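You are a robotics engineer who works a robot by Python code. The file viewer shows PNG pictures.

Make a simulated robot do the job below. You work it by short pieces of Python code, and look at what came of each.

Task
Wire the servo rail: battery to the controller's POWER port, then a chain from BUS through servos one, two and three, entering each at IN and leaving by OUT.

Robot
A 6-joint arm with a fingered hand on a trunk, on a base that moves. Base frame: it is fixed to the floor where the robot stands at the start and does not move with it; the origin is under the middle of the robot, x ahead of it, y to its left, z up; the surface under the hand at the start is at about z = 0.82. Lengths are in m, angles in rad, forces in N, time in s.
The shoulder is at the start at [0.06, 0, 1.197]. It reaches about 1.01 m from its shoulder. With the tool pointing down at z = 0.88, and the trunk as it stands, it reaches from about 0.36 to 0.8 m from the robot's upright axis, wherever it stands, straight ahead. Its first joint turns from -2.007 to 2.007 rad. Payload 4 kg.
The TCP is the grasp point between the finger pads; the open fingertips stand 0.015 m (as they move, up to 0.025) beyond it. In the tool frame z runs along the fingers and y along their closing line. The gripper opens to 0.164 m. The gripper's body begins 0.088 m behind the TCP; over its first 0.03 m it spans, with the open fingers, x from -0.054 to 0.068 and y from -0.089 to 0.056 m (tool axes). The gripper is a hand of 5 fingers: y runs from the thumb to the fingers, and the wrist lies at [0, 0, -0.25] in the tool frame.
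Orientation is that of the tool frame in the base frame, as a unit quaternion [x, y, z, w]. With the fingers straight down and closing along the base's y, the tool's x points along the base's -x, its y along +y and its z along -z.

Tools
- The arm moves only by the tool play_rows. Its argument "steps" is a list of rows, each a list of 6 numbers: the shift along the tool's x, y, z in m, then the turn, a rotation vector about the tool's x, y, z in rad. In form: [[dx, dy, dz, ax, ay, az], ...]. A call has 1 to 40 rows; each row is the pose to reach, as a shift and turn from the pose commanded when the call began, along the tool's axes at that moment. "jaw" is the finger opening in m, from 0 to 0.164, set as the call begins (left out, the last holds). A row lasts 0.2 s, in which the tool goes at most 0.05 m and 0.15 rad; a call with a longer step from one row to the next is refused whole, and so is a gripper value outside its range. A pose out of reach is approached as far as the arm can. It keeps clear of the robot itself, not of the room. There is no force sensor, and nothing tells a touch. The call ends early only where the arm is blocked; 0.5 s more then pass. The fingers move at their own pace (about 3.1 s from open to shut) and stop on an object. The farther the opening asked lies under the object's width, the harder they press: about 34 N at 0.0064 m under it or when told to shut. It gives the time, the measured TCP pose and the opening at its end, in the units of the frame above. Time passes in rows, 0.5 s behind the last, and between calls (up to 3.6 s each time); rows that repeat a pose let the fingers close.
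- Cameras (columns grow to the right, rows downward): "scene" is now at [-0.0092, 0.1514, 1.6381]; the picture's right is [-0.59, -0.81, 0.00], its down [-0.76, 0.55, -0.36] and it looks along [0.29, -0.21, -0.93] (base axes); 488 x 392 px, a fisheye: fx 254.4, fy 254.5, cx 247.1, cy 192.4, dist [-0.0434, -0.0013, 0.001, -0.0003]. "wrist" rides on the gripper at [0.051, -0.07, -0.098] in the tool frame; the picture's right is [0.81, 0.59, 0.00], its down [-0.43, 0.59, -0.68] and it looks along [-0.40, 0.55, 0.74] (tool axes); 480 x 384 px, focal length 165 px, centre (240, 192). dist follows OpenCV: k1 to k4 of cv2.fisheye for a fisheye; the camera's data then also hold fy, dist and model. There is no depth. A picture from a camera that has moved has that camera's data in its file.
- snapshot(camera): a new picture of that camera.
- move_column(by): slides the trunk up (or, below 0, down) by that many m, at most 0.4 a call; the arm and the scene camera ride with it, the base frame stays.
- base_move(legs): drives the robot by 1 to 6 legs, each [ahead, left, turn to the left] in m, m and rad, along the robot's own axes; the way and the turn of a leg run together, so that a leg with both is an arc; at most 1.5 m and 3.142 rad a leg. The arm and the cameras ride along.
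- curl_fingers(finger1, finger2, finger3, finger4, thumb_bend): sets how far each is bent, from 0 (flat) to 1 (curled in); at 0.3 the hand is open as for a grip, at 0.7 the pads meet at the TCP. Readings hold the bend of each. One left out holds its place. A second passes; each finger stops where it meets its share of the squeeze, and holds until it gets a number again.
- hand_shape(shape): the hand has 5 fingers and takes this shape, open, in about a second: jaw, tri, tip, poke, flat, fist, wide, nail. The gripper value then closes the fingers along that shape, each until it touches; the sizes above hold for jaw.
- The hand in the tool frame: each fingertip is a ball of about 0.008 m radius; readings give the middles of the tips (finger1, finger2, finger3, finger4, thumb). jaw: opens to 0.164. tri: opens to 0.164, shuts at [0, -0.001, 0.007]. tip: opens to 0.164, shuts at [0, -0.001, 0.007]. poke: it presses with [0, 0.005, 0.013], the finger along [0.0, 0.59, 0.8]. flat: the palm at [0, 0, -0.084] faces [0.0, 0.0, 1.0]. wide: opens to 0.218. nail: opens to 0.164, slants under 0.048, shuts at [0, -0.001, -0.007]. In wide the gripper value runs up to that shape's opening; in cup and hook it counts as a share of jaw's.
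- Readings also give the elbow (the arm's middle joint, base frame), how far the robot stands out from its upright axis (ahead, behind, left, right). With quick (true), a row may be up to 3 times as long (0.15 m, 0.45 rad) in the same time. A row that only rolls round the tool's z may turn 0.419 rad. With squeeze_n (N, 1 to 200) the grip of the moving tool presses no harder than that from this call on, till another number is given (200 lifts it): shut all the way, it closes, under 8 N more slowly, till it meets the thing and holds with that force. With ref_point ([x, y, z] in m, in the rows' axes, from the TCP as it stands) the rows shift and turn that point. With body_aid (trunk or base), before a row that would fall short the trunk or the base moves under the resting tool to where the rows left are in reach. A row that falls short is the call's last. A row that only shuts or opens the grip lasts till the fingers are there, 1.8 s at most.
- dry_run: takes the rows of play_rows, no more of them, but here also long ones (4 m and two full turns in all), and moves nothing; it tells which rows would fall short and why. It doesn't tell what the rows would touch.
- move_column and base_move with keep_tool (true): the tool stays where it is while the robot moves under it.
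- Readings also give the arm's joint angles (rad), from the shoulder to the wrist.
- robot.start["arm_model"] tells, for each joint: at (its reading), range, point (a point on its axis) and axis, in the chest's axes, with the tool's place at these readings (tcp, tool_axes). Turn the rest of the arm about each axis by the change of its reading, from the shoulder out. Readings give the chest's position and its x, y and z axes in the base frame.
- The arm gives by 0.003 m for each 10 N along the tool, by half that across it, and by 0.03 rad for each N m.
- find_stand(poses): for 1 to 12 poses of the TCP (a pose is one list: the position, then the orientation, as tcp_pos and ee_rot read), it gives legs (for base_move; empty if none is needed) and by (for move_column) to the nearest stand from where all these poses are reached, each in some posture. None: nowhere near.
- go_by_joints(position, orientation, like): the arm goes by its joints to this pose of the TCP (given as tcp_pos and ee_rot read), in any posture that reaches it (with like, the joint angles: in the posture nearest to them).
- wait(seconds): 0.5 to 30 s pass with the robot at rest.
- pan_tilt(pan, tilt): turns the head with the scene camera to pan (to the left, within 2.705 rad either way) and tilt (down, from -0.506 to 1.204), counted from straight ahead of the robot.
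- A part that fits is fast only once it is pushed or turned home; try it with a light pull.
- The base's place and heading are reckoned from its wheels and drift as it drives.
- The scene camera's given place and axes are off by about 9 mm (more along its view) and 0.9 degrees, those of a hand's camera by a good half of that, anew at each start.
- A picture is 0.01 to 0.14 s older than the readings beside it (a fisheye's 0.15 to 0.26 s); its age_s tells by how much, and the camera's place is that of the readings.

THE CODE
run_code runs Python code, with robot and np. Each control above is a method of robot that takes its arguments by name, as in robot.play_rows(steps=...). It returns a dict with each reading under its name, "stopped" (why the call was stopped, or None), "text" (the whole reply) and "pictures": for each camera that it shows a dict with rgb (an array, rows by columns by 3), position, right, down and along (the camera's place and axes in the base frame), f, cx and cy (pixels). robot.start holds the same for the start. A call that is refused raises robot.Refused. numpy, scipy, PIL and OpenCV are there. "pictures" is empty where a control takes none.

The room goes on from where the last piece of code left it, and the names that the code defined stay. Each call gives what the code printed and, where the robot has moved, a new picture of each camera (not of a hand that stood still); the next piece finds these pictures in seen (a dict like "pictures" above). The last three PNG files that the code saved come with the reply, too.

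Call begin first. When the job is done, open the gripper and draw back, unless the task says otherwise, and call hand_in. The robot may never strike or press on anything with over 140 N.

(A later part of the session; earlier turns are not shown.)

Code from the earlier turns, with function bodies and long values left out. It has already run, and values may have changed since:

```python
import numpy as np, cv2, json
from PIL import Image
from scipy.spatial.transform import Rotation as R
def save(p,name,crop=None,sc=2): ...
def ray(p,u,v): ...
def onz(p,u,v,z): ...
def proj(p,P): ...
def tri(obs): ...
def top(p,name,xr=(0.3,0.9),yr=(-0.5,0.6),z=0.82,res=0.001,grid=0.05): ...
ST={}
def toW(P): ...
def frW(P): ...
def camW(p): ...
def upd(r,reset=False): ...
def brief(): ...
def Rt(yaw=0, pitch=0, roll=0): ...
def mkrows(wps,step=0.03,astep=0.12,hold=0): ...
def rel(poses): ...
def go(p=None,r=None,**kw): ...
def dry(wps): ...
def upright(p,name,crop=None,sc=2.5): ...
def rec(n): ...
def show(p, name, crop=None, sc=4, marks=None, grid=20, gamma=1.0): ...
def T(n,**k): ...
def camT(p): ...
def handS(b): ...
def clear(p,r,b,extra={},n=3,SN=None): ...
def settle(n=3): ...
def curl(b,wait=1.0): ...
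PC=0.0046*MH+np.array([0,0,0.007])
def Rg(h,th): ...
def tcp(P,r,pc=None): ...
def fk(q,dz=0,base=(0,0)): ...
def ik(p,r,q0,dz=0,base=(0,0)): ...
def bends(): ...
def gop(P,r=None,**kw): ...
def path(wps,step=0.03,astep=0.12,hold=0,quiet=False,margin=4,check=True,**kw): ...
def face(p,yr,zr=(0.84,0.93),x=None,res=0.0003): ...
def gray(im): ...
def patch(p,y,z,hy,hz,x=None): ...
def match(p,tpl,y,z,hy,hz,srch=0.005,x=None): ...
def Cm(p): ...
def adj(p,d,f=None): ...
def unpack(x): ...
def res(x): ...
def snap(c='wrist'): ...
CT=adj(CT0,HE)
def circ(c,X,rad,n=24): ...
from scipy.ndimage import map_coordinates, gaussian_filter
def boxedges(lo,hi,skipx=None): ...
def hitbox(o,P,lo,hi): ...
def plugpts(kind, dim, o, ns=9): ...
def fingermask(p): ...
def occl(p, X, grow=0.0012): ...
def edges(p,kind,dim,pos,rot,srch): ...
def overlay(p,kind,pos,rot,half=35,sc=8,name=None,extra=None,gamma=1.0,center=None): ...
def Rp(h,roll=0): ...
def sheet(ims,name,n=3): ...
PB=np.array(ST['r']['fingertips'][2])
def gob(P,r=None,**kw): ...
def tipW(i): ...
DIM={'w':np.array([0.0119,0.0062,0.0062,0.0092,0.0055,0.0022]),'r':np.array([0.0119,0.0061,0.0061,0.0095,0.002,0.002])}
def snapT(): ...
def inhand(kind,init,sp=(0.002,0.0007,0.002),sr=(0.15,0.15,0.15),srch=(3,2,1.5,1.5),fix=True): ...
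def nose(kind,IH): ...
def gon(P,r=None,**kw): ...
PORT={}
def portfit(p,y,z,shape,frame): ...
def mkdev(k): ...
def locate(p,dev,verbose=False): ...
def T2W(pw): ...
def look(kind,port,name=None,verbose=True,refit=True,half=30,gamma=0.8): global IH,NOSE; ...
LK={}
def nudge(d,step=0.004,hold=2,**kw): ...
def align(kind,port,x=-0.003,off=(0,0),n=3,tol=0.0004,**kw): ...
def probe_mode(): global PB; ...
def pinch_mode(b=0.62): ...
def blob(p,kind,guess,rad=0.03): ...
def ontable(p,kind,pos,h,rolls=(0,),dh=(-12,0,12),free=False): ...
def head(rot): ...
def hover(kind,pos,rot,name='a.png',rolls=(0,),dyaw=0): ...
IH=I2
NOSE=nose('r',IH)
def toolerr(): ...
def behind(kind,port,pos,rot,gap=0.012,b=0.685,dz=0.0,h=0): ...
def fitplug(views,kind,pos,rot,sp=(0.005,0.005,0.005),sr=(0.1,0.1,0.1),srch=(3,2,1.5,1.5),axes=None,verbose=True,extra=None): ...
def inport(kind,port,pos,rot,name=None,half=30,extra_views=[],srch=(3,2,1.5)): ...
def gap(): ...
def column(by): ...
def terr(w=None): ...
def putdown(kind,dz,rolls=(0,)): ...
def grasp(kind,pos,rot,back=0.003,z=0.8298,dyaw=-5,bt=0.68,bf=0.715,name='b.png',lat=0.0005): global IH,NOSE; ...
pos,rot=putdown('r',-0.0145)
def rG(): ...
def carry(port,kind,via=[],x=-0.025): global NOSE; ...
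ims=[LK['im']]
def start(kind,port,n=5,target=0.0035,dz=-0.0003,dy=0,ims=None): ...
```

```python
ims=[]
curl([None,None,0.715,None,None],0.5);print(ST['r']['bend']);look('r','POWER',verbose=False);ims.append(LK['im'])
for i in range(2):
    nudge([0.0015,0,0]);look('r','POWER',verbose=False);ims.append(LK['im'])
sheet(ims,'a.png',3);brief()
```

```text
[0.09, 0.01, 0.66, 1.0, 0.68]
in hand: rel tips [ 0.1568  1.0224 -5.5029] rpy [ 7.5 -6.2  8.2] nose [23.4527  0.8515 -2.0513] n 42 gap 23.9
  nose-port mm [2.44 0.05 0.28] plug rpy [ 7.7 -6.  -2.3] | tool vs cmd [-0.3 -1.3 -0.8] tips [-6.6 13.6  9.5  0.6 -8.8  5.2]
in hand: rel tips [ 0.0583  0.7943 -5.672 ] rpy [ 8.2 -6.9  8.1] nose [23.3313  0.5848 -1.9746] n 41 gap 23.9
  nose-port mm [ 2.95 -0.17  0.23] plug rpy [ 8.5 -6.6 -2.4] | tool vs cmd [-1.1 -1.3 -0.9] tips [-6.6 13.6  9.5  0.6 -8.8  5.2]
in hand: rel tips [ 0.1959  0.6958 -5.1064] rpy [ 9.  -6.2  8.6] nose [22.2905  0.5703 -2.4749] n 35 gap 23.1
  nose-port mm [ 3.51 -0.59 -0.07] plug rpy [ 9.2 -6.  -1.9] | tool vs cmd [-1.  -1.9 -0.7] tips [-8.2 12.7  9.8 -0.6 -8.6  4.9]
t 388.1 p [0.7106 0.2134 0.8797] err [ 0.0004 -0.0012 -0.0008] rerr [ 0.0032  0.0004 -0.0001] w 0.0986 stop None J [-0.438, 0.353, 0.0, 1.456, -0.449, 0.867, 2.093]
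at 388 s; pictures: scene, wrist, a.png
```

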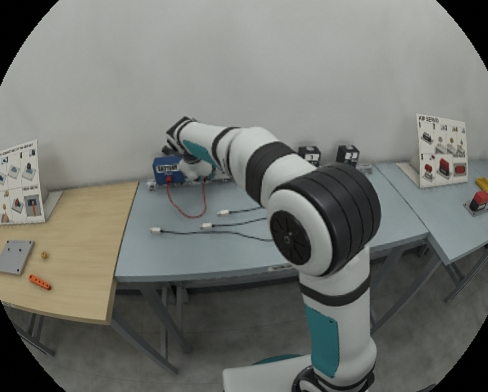

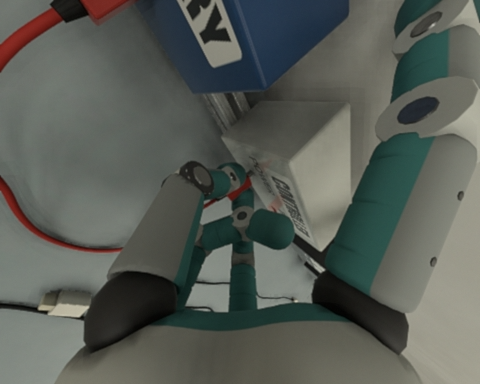

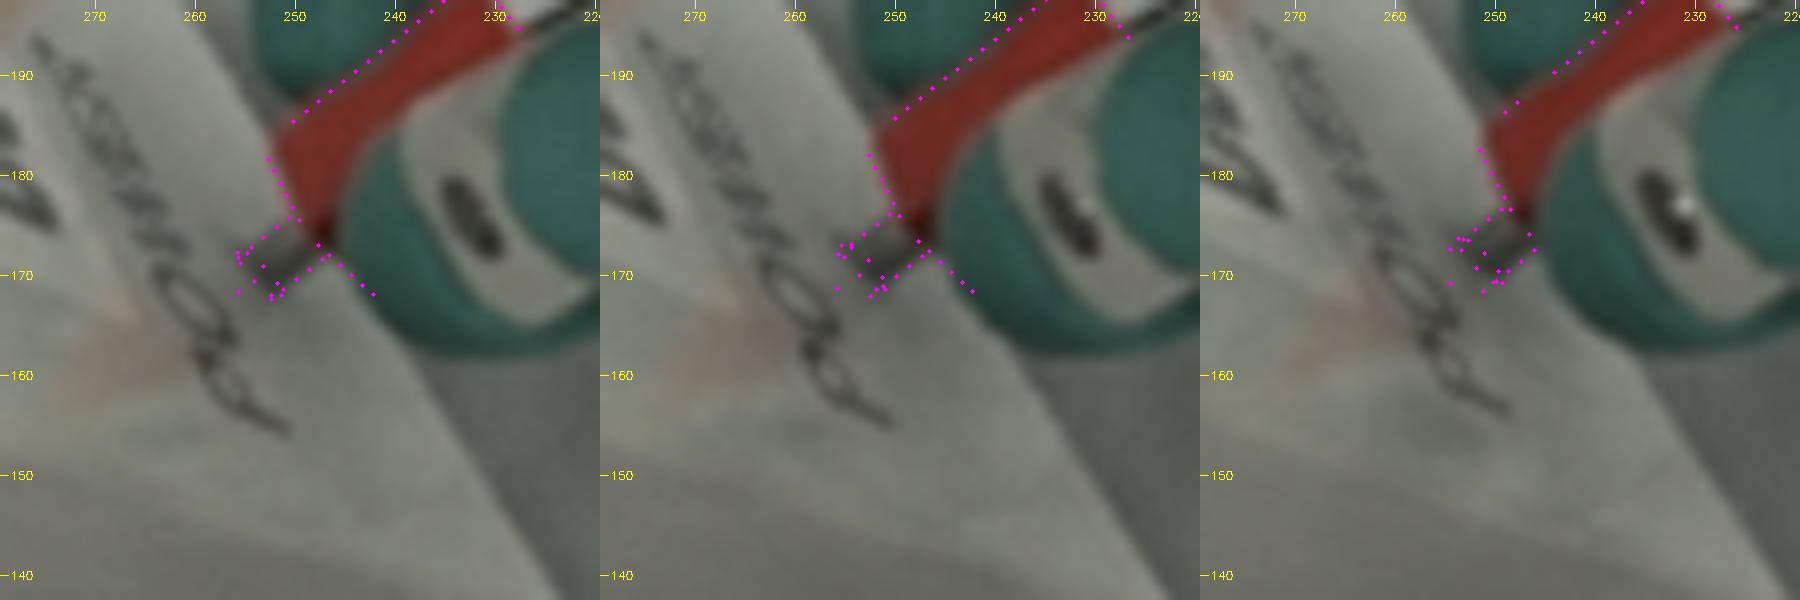

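```python
nudge([0.0005,0,0.0012]);look('r','POWER',verbose=False)
nudge([-0.001,0,0]);look('r','POWER',verbose=False)
Ppos=LK['tp']+LK['tr'].apply(IH[0]);Prot=LK['tr']*IH[1]
curl([None,None,0.645,None,0.645],0.5)
Ppos,Prot=inport('r','POWER',Ppos,Prot);ims=[LK['im']]
def behind(kind,port,pos,rot,gap=0.0115,b=0.70,dz=0.0,h=0,dy=0.0):
    rear=pos+rot.apply([-DIM[kind][0]-gap,0,0])+[0,dy,dz];te=toolerr()
    gop(rear-te,Rg(h,35),step=0.004,hold=2,quiet=True,margin=0)
    pos,rot=inport(kind,port,pos,rot);ims=[LK['im']]
    pw=LK['pw'];d=pos+rot.apply([-DIM[kind][0]-gap,0,0])+[0,dy,dz]-(pw['tp']+pw['tR'].apply(PC))
    if abs(d[1:]).max()>0.0008: nudge(0.8*d)
    curl([None,None,b,None,b],0.5)
    pos,rot=inport(kind,port,pos,rot);ims.append(LK['im'])
    return pos,rot,ims
if LK['depth']>0.002:
    Ppos,Prot,i2=behind('r','POWER',Ppos,Prot,dz=0.0005);ims+=i2
sheet(ims,'a.png',3)
```

```text
in hand: rel tips [-0.566   0.6575 -5.2847] rpy [10.  -3.8 10. ] nose [21.5255  1.0425 -3.5613] n 34 gap 23.1
  nose-port mm [ 4.11 -0.26  0.39] plug rpy [10.2 -3.6 -0.6] | tool vs cmd [-0.2 -2.1 -0.4] tips [-8.2 12.7  9.8 -0.6 -8.6  4.9]
in hand: rel tips [-0.2544  0.558  -5.1535] rpy [10.8 -2.7  9.7] nose [21.8737  0.8644 -3.8288] n 29 gap 23.1
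  nose-port mm [ 4.18 -0.75 -0.11] plug rpy [10.9 -2.6 -0.9] | tool vs cmd [ 0.5 -2.4 -0.6] tips [-8.2 12.7  9.8 -0.6 -8.6  4.9]
  in port: depth 4.12 of 9.5 rpy [12.2 -3.4 -1.9] n 61 | tool vs cmd [ 0.7 -2.4 -0.9] tips [-21.4 -17.5   2.9] [-15.1  21.6   3. ]
  in port: depth 3.63 of 9.5 rpy [13.4  0.2 -6.3] n 66 | tool vs cmd [ 1.1 -2.8 -0.8] tips [-40.5 -19.5  -2.5] [-41.7  20.1  -2.4]
  in port: depth 3.20 of 9.5 rpy [12.7  2.1 -8.1] n 68 | tool vs cmd [ 0.  -2.2 -1. ] tips [-40.   -4.2   0.5] [-40.1  11.9   2.3]
at 396 s; pictures: scene, wrist, a.png
```

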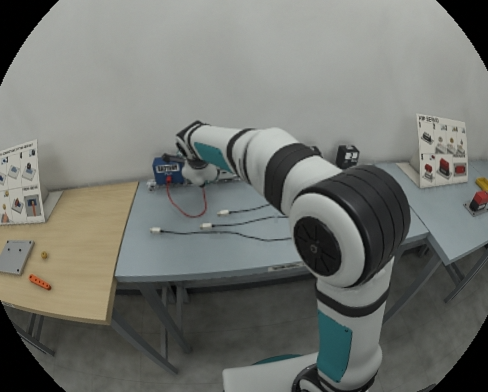

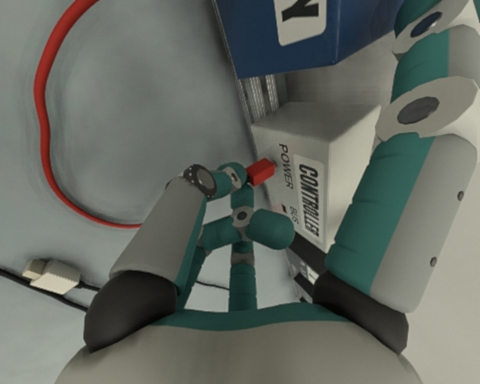

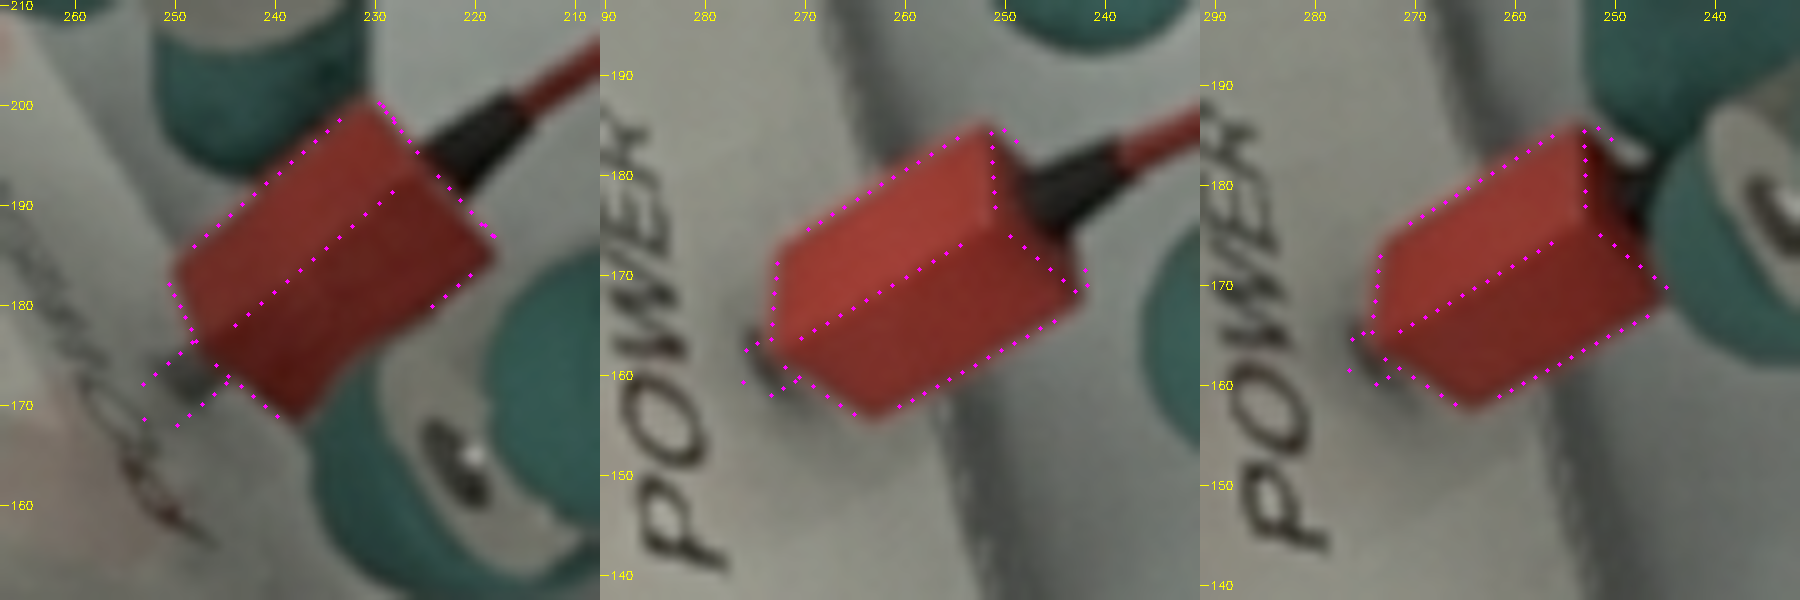

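```python
def tipsmid(port):
    pw=LK['pw'];t=np.array(ST['r']['fingertips']);return pw['tp']+pw['tR'].apply((t[2]+t[4])/2)-PORT[port]
def pushhome(kind,port,pos,rot,n=9,lag0=None,ims=None,maxlag=0.0055,off=(0,-0.0005)):
    lag0=toolerr()[0] if lag0 is None else lag0;last=LK['depth']
    for i in range(n):
        m=tipsmid(port);c=np.clip(-0.6*(m[1:]-off),-0.002,0.002)
        nudge([0.002,*c]);pos,rot=inport(kind,port,pos,rot)
        if ims is not None: ims.append(LK['im'])
        lag=lag0-toolerr()[0];d=LK['depth']
        if d>DIM[kind][3]-0.001 and d-last<0.0004 and lag>0.0035: print('home, lag',round(lag*1000,1));break
        if lag>maxlag: print('lag limit',round(lag*1000,1));break
        last=d
    return pos,rot,lag0
ims=[];nudge([0.0005,-0.002,-0.001]);Ppos,Prot=inport('r','POWER',Ppos,Prot)
Ppos,Prot,lag0=pushhome('r','POWER',Ppos,Prot,lag0=0.0005,ims=ims);sheet(ims[-3:],'a.png',3)
```

```text
in port: depth 3.26 of 9.5 rpy [12.2  0.5 -5. ] n 69 | tool vs cmd [-0.5 -2.2 -1. ] tips [-40.   -6.3  -0.4] [-40.1   9.8   1.3]
  in port: depth 3.23 of 9.5 rpy [13.7 -0.8 -3.8] n 68 | tool vs cmd [-1.8 -2.3 -1.3] tips [-39.3  -7.4  -1.3] [-39.4   8.7   0.5]
  in port: depth 3.35 of 9.5 rpy [14.8 -0.5 -3.3] n 62 | tool vs cmd [-2.4 -2.5 -1.2] tips [-38.9  -8.8  -0.1] [-38.    8.1   0.4]
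  in port: depth 3.69 of 9.5 rpy [15.  -0.8 -3.5] n 60 | tool vs cmd [-2.3 -2.5 -0.3] tips [-37.5  -8.   -1.1] [-35.9   8.3   1. ]
  in port: depth 3.83 of 9.5 rpy [15.1 -2.9 -4. ] n 56 | tool vs cmd [-2.2 -3.4  0.2] tips [-35.6  -9.7  -0.4] [-34.4   8.2  -0.5]
  in port: depth 4.02 of 9.5 rpy [14.6 -3.3 -3.2] n 55 | tool vs cmd [-3.7 -2.5 -0.5] tips [-33.4  -7.7  -2.6] [-33.9   9.1   0.2]
  in port: depth 4.12 of 9.5 rpy [14.2 -4.7 -5.6] n 53 | tool vs cmd [-5.4 -2.6 -0.6] tips [-32.6  -7.7  -2.1] [-32.7   9.9  -2.1]
lag limit 5.9
at 402 s; pictures: scene, wrist, a.png
```

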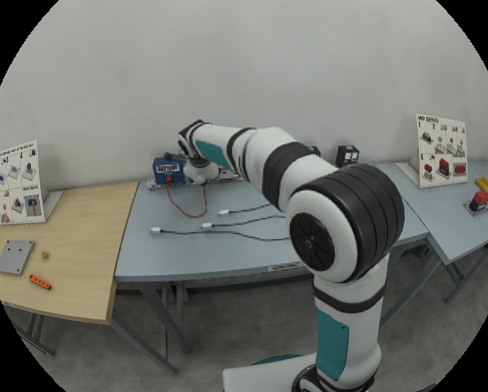

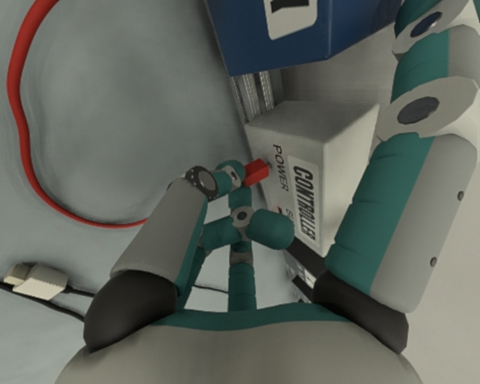

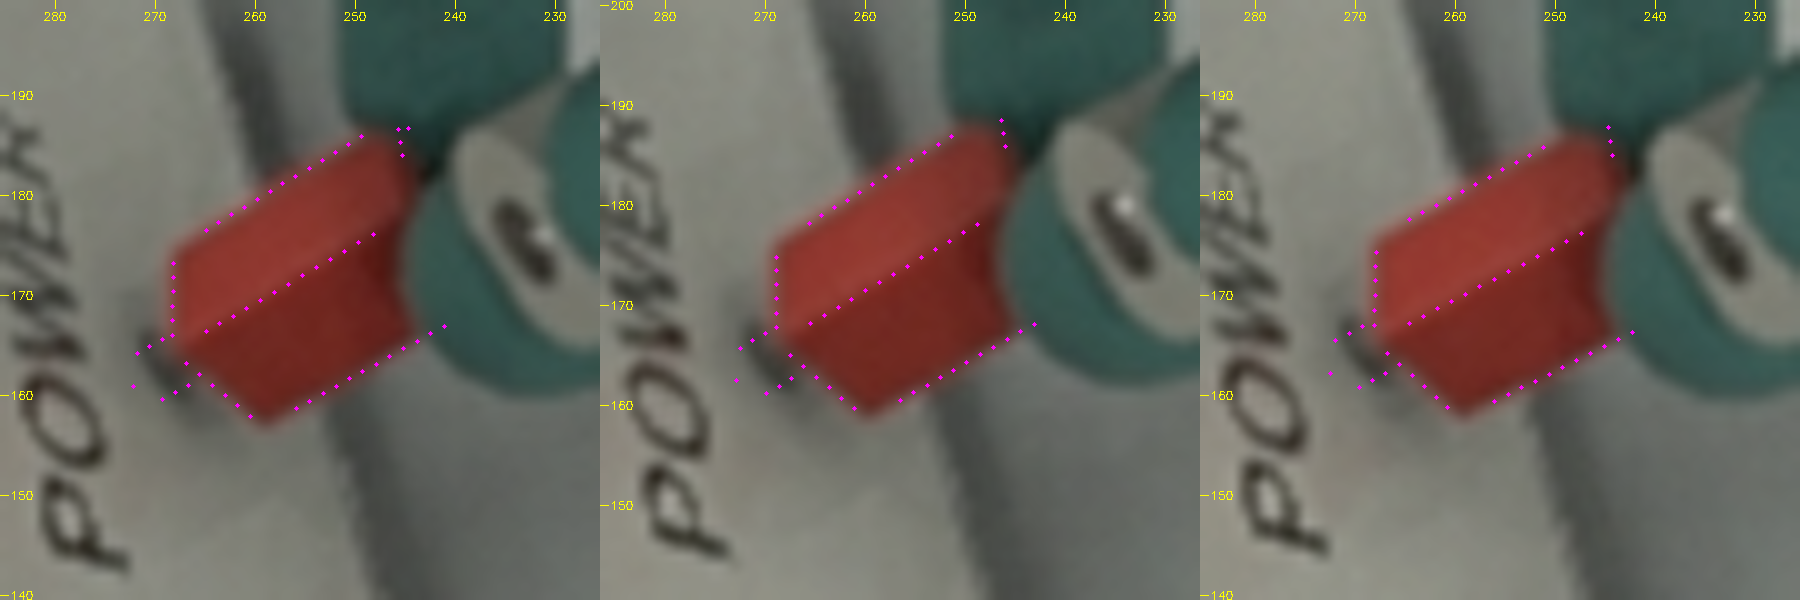

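```python
ims=[]
for d in ([-0.003,0,0],[0,-0.0018,0.002],[0.0015,-0.0005,0.0005],[0.0015,0,0]):
    nudge(d);Ppos,Prot=inport('r','POWER',Ppos,Prot);ims.append(LK['im'])
sheet(ims,'a.png',2)
```

```text
in port: depth 4.16 of 9.5 rpy [15.7 -2.3 -2.6] n 58 | tool vs cmd [-2.8 -2.7 -0.8] tips [-34.4  -9.1  -1.1] [-34.    6.5   0.4]
  in port: depth 4.42 of 9.5 rpy [14.8  2.1  1.2] n 55 | tool vs cmd [-2.8 -2.9 -0.9] tips [-33.2 -11.2   1.7] [-34.3   6.2   4. ]
  in port: depth 4.64 of 9.5 rpy [14.3  3.2  1.2] n 56 | tool vs cmd [-3.9 -2.3 -1. ] tips [-32.8 -11.1   2. ] [-34.    6.2   4.3]
  in port: depth 6.76 of 9.5 rpy [13.1  2.9  1.6] n 55 | tool vs cmd [-3.6 -2.7 -1.6] tips [-30.9 -11.5   1.5] [-32.1   5.8   3.8]
at 405 s; pictures: scene, wrist, a.png
```

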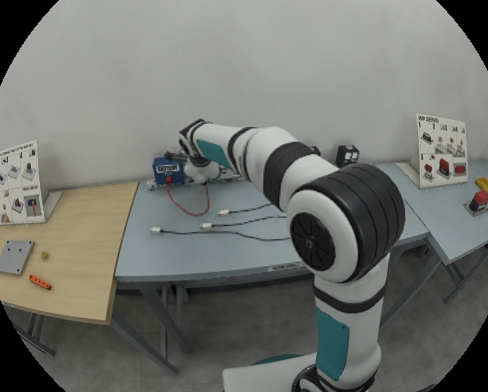

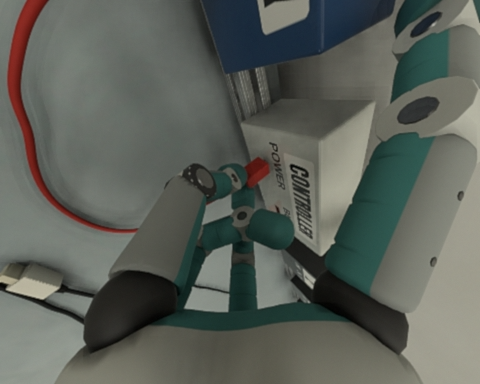

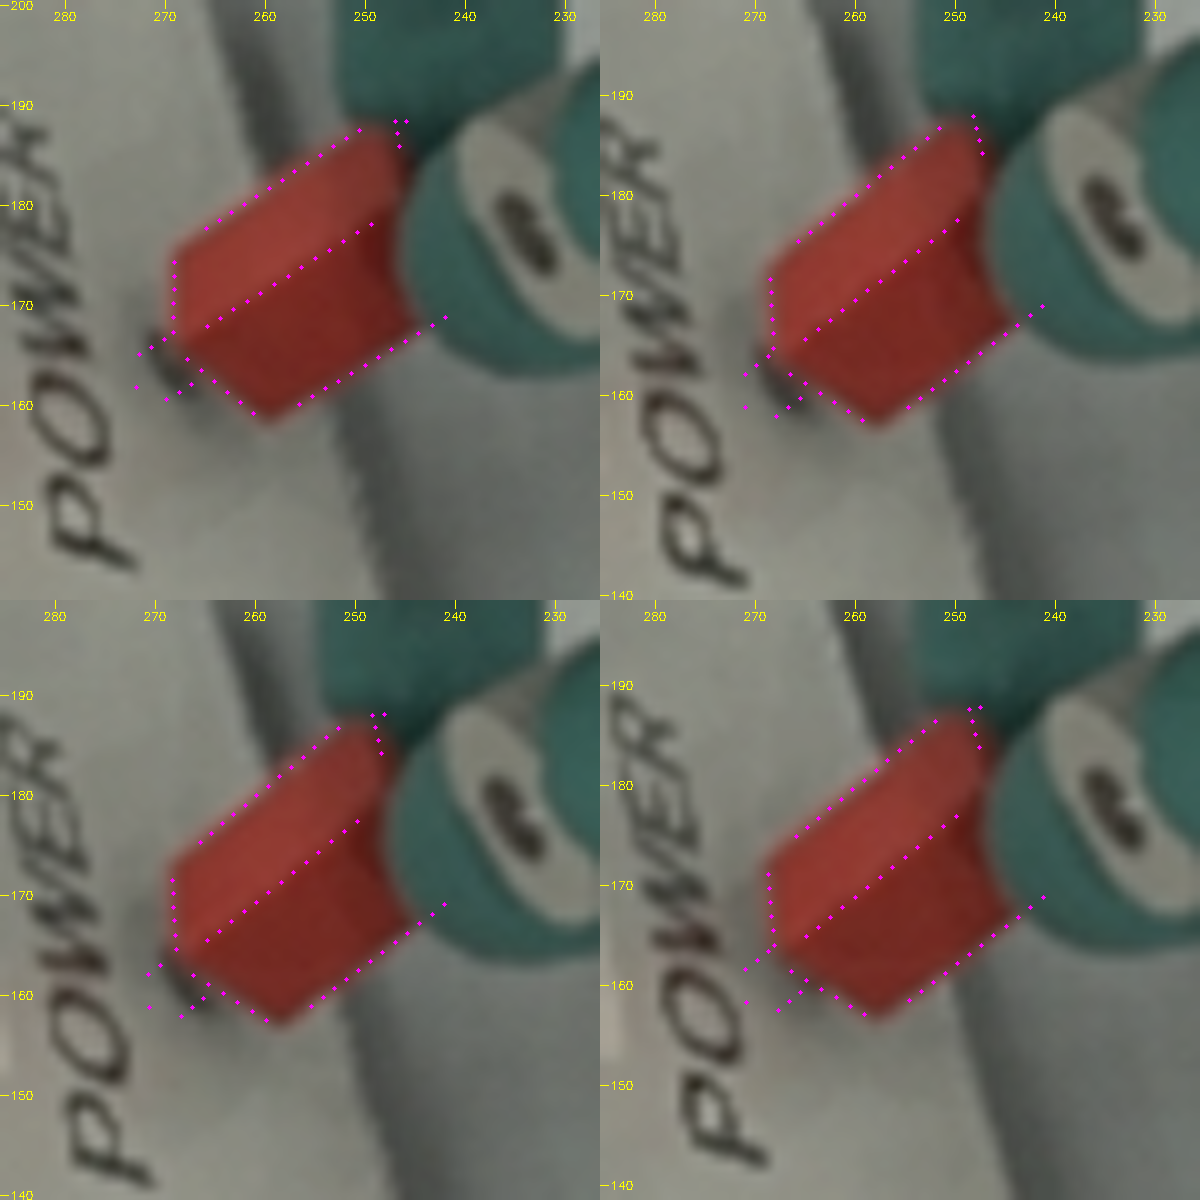

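```python
def pushhome(kind,port,pos,rot,n=9,lag0=None,ims=None,maxlag=0.0058,zero=(0.7,-1.0)):
    lag0=toolerr()[0] if lag0 is None else lag0;last=LK['depth']
    for i in range(n):
        a=rot.apply([1,0,0]);pe=-a[2]-np.radians(zero[0]);ye=a[1]-np.radians(zero[1])
        c=np.clip(0.6*0.028*np.array([ye,-pe]),-0.0015,0.0015)
        nudge([0.002 if max(abs(pe),abs(ye))<0.06 else 0.001,*c]);pos,rot=inport(kind,port,pos,rot)
        if ims is not None: ims.append(LK['im'])
        lag=lag0-toolerr()[0];d=LK['depth']
        if d>DIM[kind][3]-0.001 and d-last<0.0004 and lag>0.0042: print('home, lag',round(lag*1000,1));break
        if lag>maxlag: print('lag limit',round(lag*1000,1));break
        last=d
    return pos,rot,lag0
def pulltest(kind,port,pos,rot,lag0,ims,b=0.62):
    lag=lag0-toolerr()[0]
    nudge([-lag-0.0008,0,0]);pos,rot=inport(kind,port,pos,rot)
    nudge([-0.0018,0,0]);pos,rot=inport(kind,port,pos,rot)
    curl([None,None,b,None,b],0.5);pos,rot=inport(kind,port,pos,rot);ims.append(LK['im']);return pos,rot
ims=[];Ppos,Prot,lag0=pushhome('r','POWER',Ppos,Prot,lag0=0.0005,ims=ims,n=5)
if LK['depth']>0.0086: Ppos,Prot=pulltest('r','POWER',Ppos,Prot,lag0,ims)
sheet(ims[-3:],'a.png',3)
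```

```text
in port: depth 8.47 of 9.5 rpy [13.2  1.2  0.7] n 55 | tool vs cmd [-2.9 -2.6 -1.4] tips [-29.4  -9.3  -0.1] [-29.6   8.    2.1]
  in port: depth 8.82 of 9.5 rpy [12.2 -0.1 -2.4] n 51 | tool vs cmd [-4.  -3.2  0.3] tips [-30.2  -7.9   1.5] [-28.6   9.4   1. ]
home, lag 4.5
  in port: depth 8.55 of 9.5 rpy [12.4  1.2 -1.4] n 56 | tool vs cmd [-1.  -2.3 -1.2] tips [-29.3  -9.4  -1.4] [-30.7   7.3   1.2]
  in port: depth 8.66 of 9.5 rpy [12.3  2.1  0.2] n 56 | tool vs cmd [ 0.4 -2.5 -1.2] tips [-30.7 -10.7  -0.2] [-31.1   7.1   1.2]
  in port: depth 9.07 of 9.5 rpy [12.2 -2.7  2.4] n 67 | tool vs cmd [ 0.4 -2.4 -1.7] tips [-33.9 -24.1  -2.5] [-34.7  22.7  -2.5]
at 411 s; pictures: scene, wrist, a.png
```

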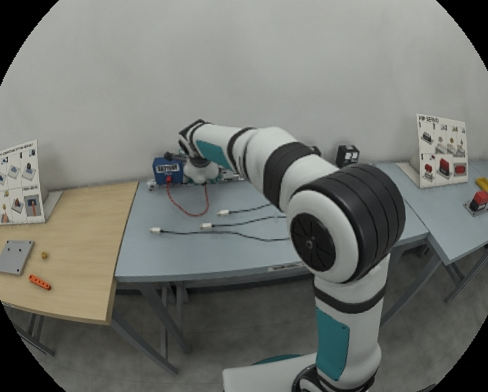

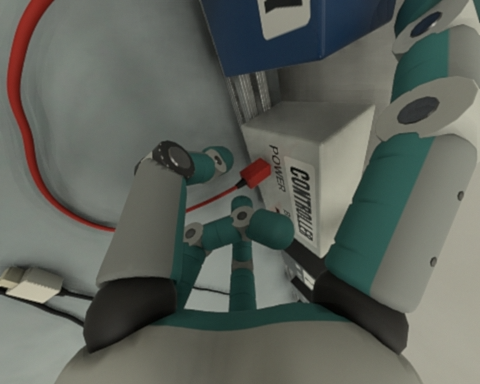

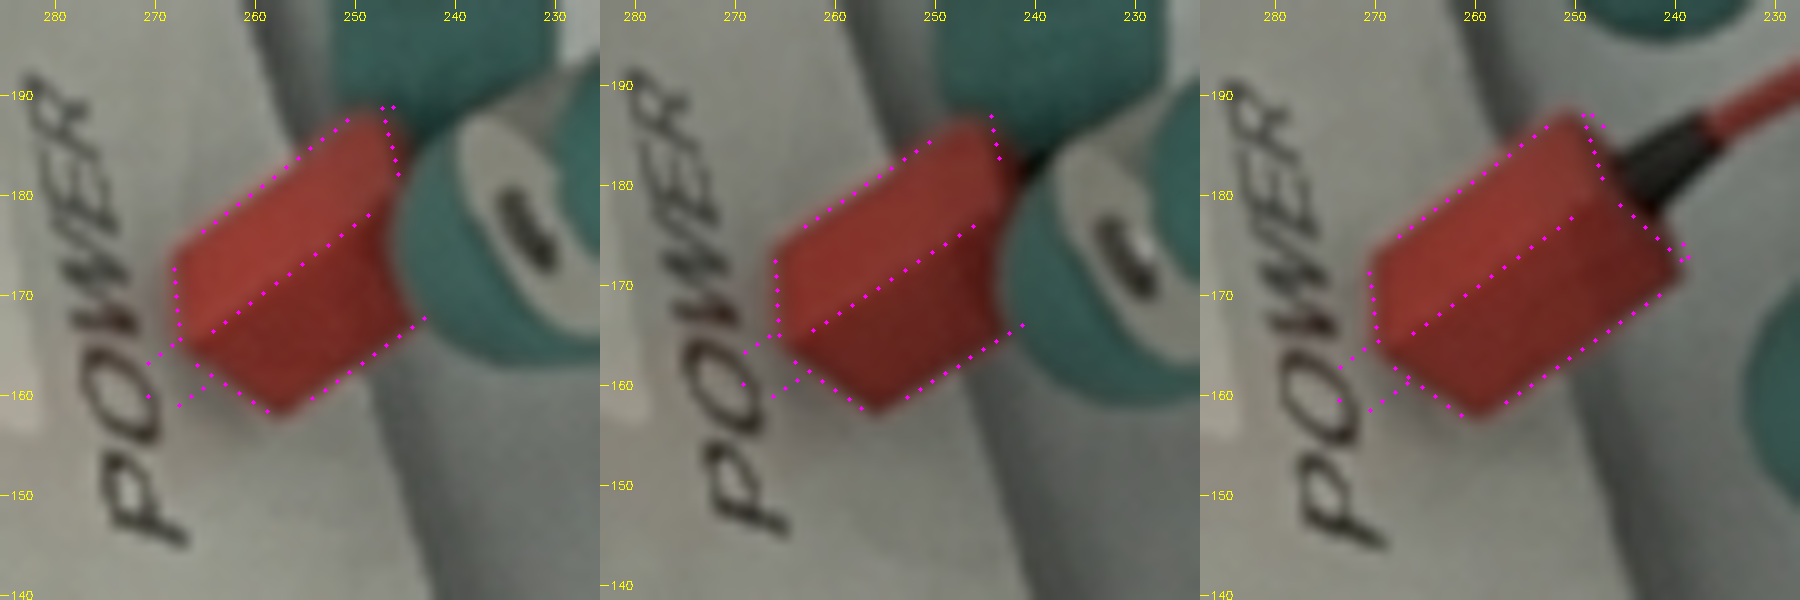

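```python
def gapview(port,h=-60,th=20,z=0.905,dy=-0.02,x=0.7275):
    r=Rg(h,th);c=r.apply(CT['position']-PC);P=np.array([x-c[0],PORT[port][1]+dy-c[1],z])
    gop(P,r,hold=3,quiet=True,margin=8);w=snap();print(port,'cam',w['position']);GV[port]=w
    y=PORT[port][1];return top(w,None,xr=(0.69,0.75),yr=(y-0.03,y+0.03),z=PORT[port][2]+0.006,res=0.0001,grid=0.01)
GV={}
nudge([-0.008,0,0.035],step=0.008)
gop([0.66,0.2,0.915],Rg(0,30),quiet=True)
ims=[gapview('POWER'),gapview('BAT')];sheet(ims,'a.png',2)
```

```text
Traceback (most recent call last):
  File "code74", line 4, in gapview
    gop(P,r,hold=3,quiet=True,margin=8);w=snap();print(port,'cam',w['position']);GV[port]=w
    ~~~^^^^^^^^^^^^^^^^^^^^^^^^^^^^^^^^
  File "code21", line 15, in gop
    return go(tcp(P,r),r,**kw)
  File "code4", line 48, in go
    return path([(ST['cp'] if p is None else p,ST['cR'] if r is None else r)],**kw)
  File "code23", line 9, in path
    if 'every row is in reach' not in t: raise RuntimeError(t)
                                         ^^^^^^^^^^^^^^^^^^^^^
RuntimeError: would fall short: row 8 (row 8: joint 5 at its end (1 is at the shoulder); short by 0.005 m and 0.105 rad; the last pose is in reach with the trunk moved by 0.05 m; with body_aid the robot looks for a place from which the rows are in reach)
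fingertips at the last pose, as now bent (base frame): [[0.831, 0.199, 0.952], [0.741, 0.098, 0.954], [0.705, 0.192, 0.903], [0.726, 0.203, 0.963], [0.736, 0.226, 0.903]]
at 414 s; pictures: scene, wrist
```

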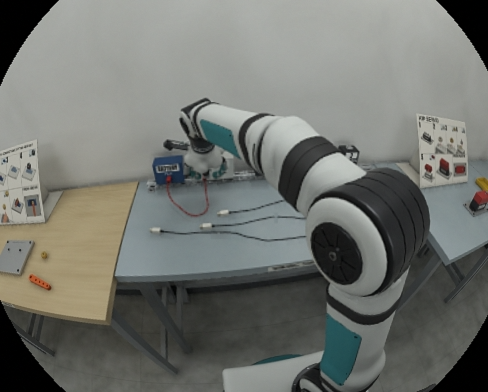

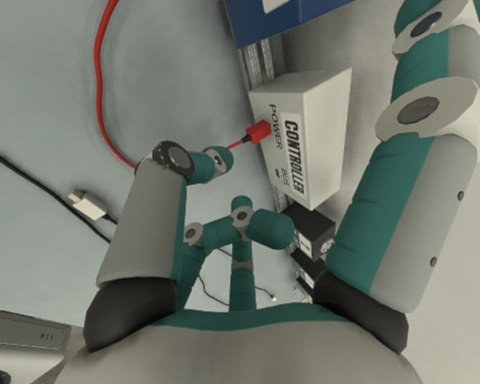

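```python
column(0.10)
ims=[gapview('POWER',h=-50,th=22),gapview('BAT',h=-45,th=22)];sheet(ims,'a.png',2)
```

```text
chest [0.1376, -0.1249, 0.9219] []
t 416.5 p [0.6598 0.1999 0.9214] err [ 0.0001 -0.      0.0004] rerr [-0.0005  0.0002  0.0018] w 0.0962 stop None J [-0.394, 0.243, 0.0, 1.714, -0.293, 0.712, 1.827]
POWER cam [0.7271 0.1893 1.0137]
BAT cam [0.7268 0.3064 1.0142]
at 420 s; pictures: scene, wrist, a.png
```

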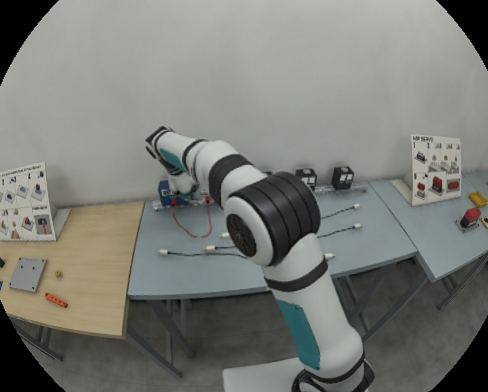

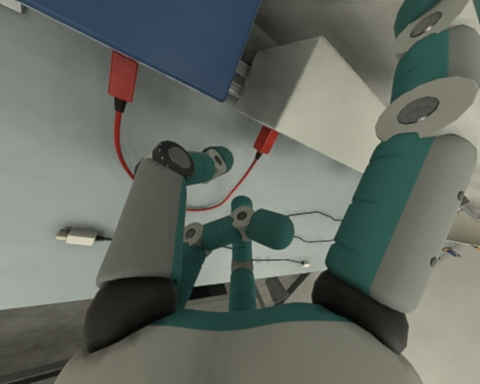

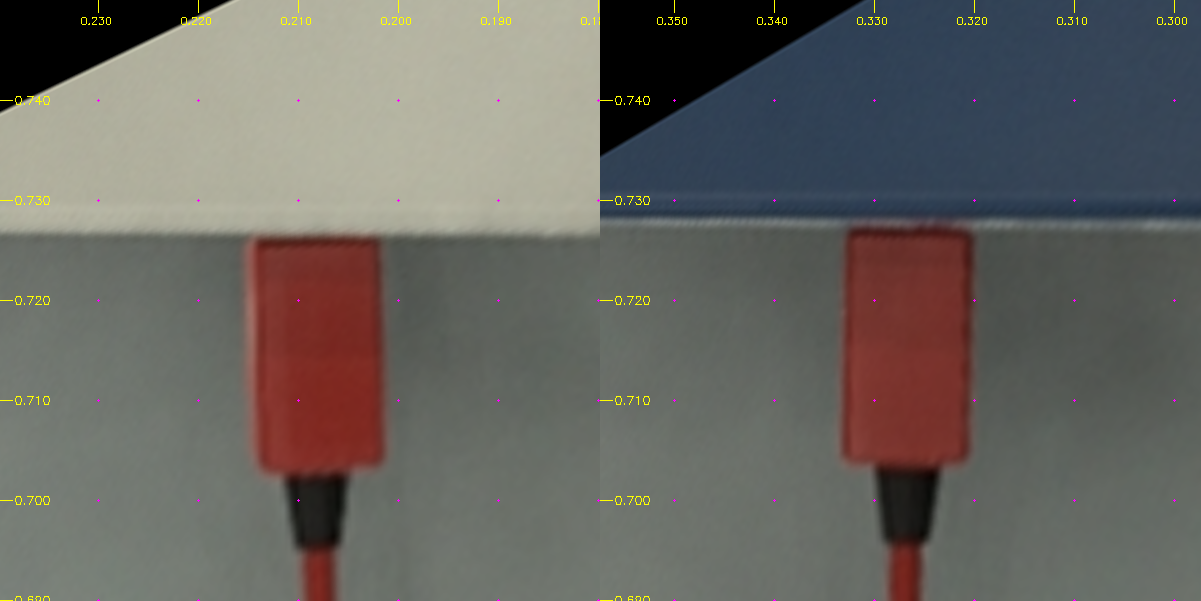

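```python
gop([0.60,0.2,0.92],Rg(30,20),quiet=True)
probe_mode()
def viewat(xy,yaw=-54,z=0.87,ahead=0.085):
    r=Rt(yaw,0);f=R.from_euler('z',yaw+54,degrees=True).apply([1,0,0])
    P=np.r_[xy[:2],z]+ahead*f
    gob(np.r_[P[:2],max(z,0.875)],r,quiet=True);gob(P,r,hold=3,quiet=True);return snap()
w=viewat((0.578,0.163),z=0.86)
pos,rot=ontable(w,'w',blob(w,'w',(0.578,0.163),0.02),96,rolls=(0,90),dh=(-5,0,5));overlay(w,'w',pos,rot,35,8,'a.png')
```

```text
plug [0.5774 0.1596 0.826 ] rpy [89.9 -0.4 95.8] score 0.78
at 432 s; pictures: scene, wrist, a.png
```

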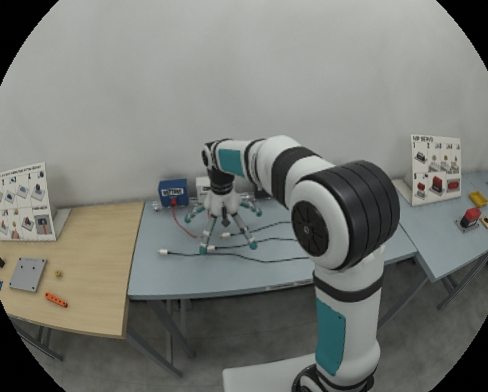

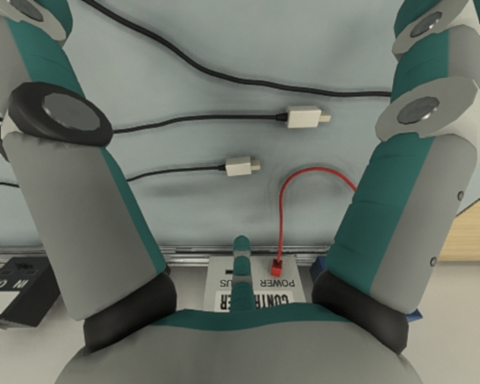

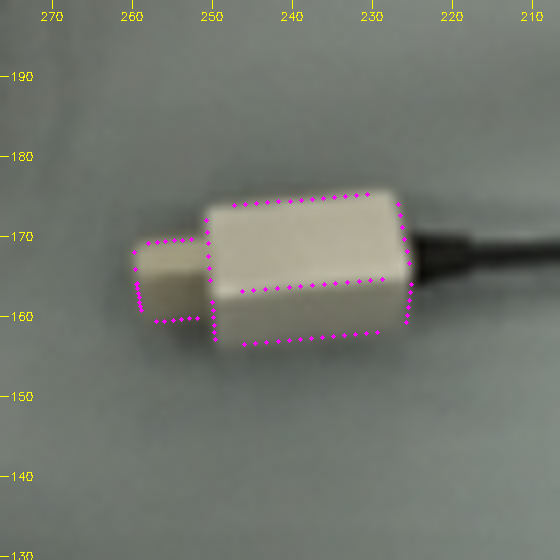

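```python
def topple(pos,rot,prof=((0.020,0.8315),(0.0135,0.8315),(0.007,0.8355),(0.0,0.8385),(-0.008,0.839)),along=-0.001,sign=1,name='a.png',yaw=None):
    h=head(rot);f=np.array([np.cos(np.radians(h)),np.sin(np.radians(h)),0]);n=np.array([f[1],-f[0],0])
    if n[0]<0: n=-n
    r=Rt(-54+np.degrees(np.arctan2(n[1],n[0])) if yaw is None else yaw,0);n=n*sign
    c=np.r_[pos[:2],0]+along*f;P=lambda s_,z:c+s_*n+[0,0,z]
    gob(P(prof[0][0],0.85),r,quiet=True);gob(P(prof[0][0],prof[0][1]+0.003),r,hold=2,quiet=True,margin=0,step=0.006)
    w=snap();tp_,tr=T2W(w);e=(tipW(2)+tp_+tr.apply(PB))/2-P(prof[0][0],prof[0][1]+0.003);print('err',e*1000);ims=[]
    for s_,z in prof:
        gob(P(s_,z)-e,r,step=0.0015,quiet=True,margin=-2,check=False);w=snap();ims.append(show(w,None,(206,190,276,260),6,grid=10))
    gob(P(prof[-1][0],0.855),r,quiet=True,margin=-2,step=0.008);w=snap();ims.append(show(w,None,(206,170,276,240),6,grid=10));sheet(ims,name,3)
topple(pos,rot)
w=viewat(pos,z=0.86);p2=blob(w,'w',pos-[0.01,0,0],0.025);pos,rot=ontable(w,'w',p2,96,rolls=(0,90),dh=(-8,0,8));overlay(w,'w',pos,rot,35,8,'b.png')
```

```text
err [ 0.0412 -0.3923 -0.2468]
plug [0.5582 0.157  0.8262] rpy [ 90.3  -0.6 106.3] score 0.65
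at 444 s; pictures: scene, wrist, a.png, b.png
```

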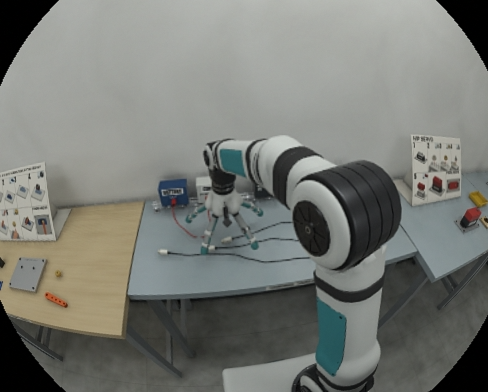

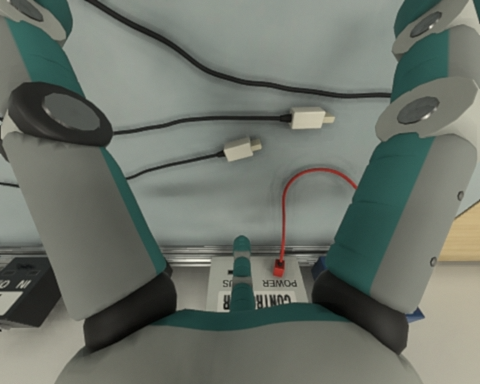

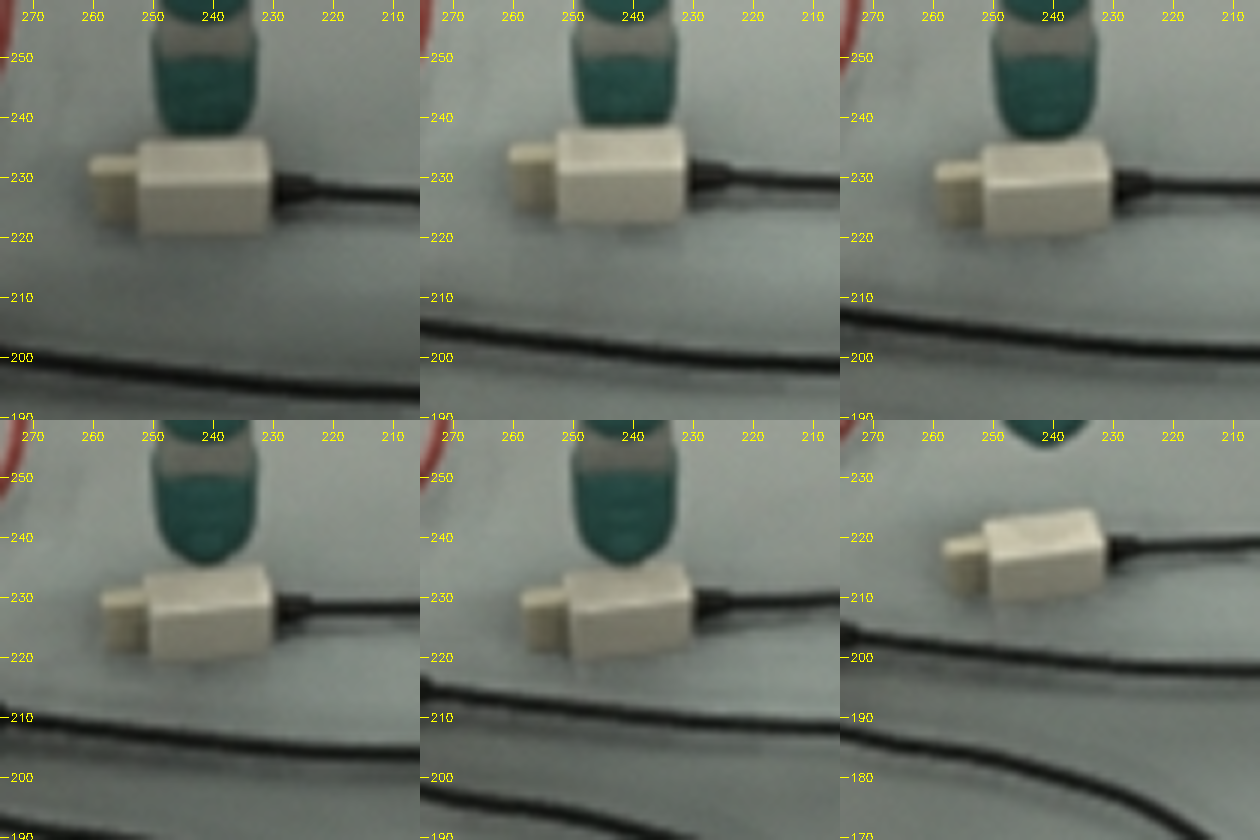

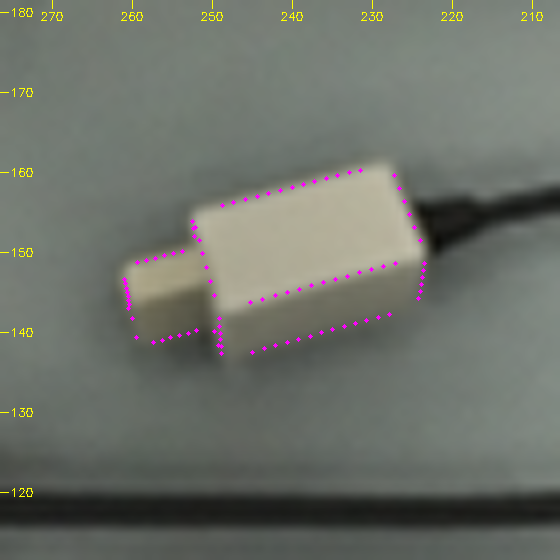

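```python
topple(pos,rot,prof=((-0.003,0.8378),(-0.007,0.838),(-0.011,0.8382),(-0.015,0.838),(-0.020,0.8372)),along=0,sign=-1)
w=viewat(pos,z=0.86);p2=blob(w,'w',pos+[0.012,0,0],0.022);pos,rot=ontable(w,'w',p2,100,rolls=(0,90),dh=(-8,0,8));overlay(w,'w',pos,rot,35,8,'b.png')
```

```text
err [ 0.224  -1.1709  1.9008]
plug [0.5589 0.1558 0.8262] rpy [ 89.8  -0.4 105.6] score 0.63
at 455 s; pictures: scene, wrist, a.png, b.png
```

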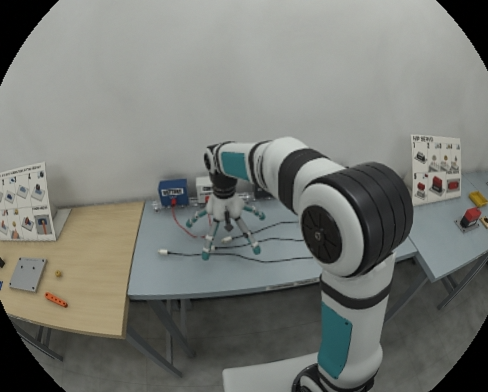

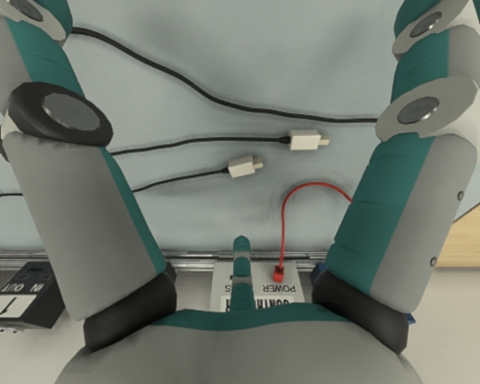

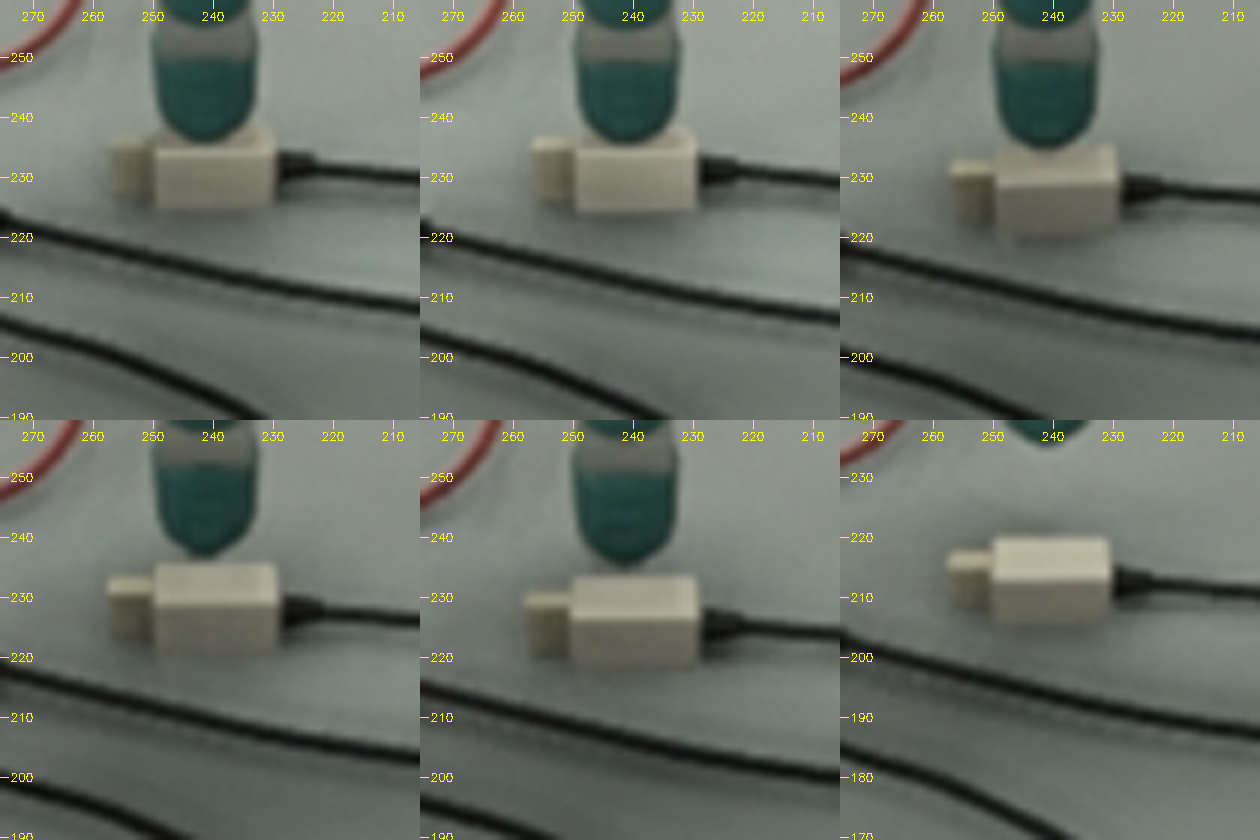

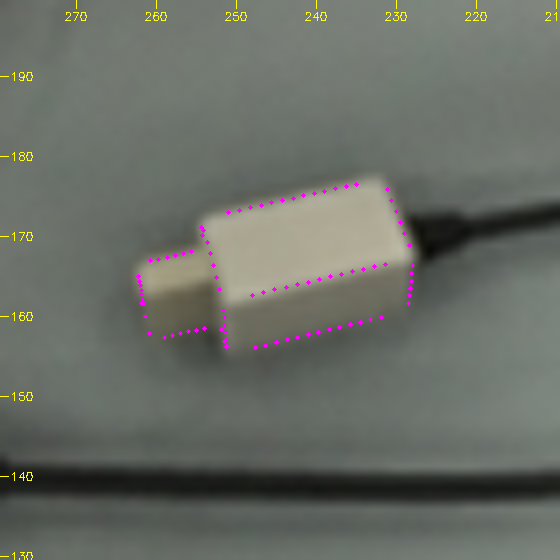

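```python
top(w,'c.png',xr=(0.5,0.62),yr=(0.04,0.2),z=0.823,res=0.0002,grid=0.01)
def wirepos(w,pos,rot,back,z=0.8225):
    h=head(rot);f=np.array([np.cos(np.radians(h)),np.sin(np.radians(h)),0]);n=np.array([f[1],-f[0],0]);c=np.r_[pos[:2],z]-back*f
    ss=np.arange(-0.012,0.012,0.0002);uv=proj(w,c+ss[:,None]*n);g=map_coordinates(gray(w['rgb']),[uv[:,1],uv[:,0]],order=1);g=gaussian_filter(g,4)
    return c+ss[g.argmin()]*n
cw=wirepos(w,pos,rot,0.040);print(cw)
topple(cw,rot,prof=((0.002,0.8302),(-0.001,0.8302),(-0.004,0.8302),(-0.007,0.8302),(-0.010,0.8302)),along=0,sign=-1)
w=viewat(pos,z=0.86);p2=blob(w,'w',pos+[0.006,0,0],0.022);pos,rot=ontable(w,'w',p2,100,rolls=(0,90),dh=(-8,0,8));overlay(w,'w',pos,rot,35,8,'b.png')
```

```text
[0.5702 0.1174 0.8225]
err [ 0.704  -1.149   0.9795]
plug [0.5667 0.1561 0.826 ] rpy [ -0.4   0.1 126.8] score 0.47
at 464 s; pictures: scene, wrist, c.png, a.png, b.png
```

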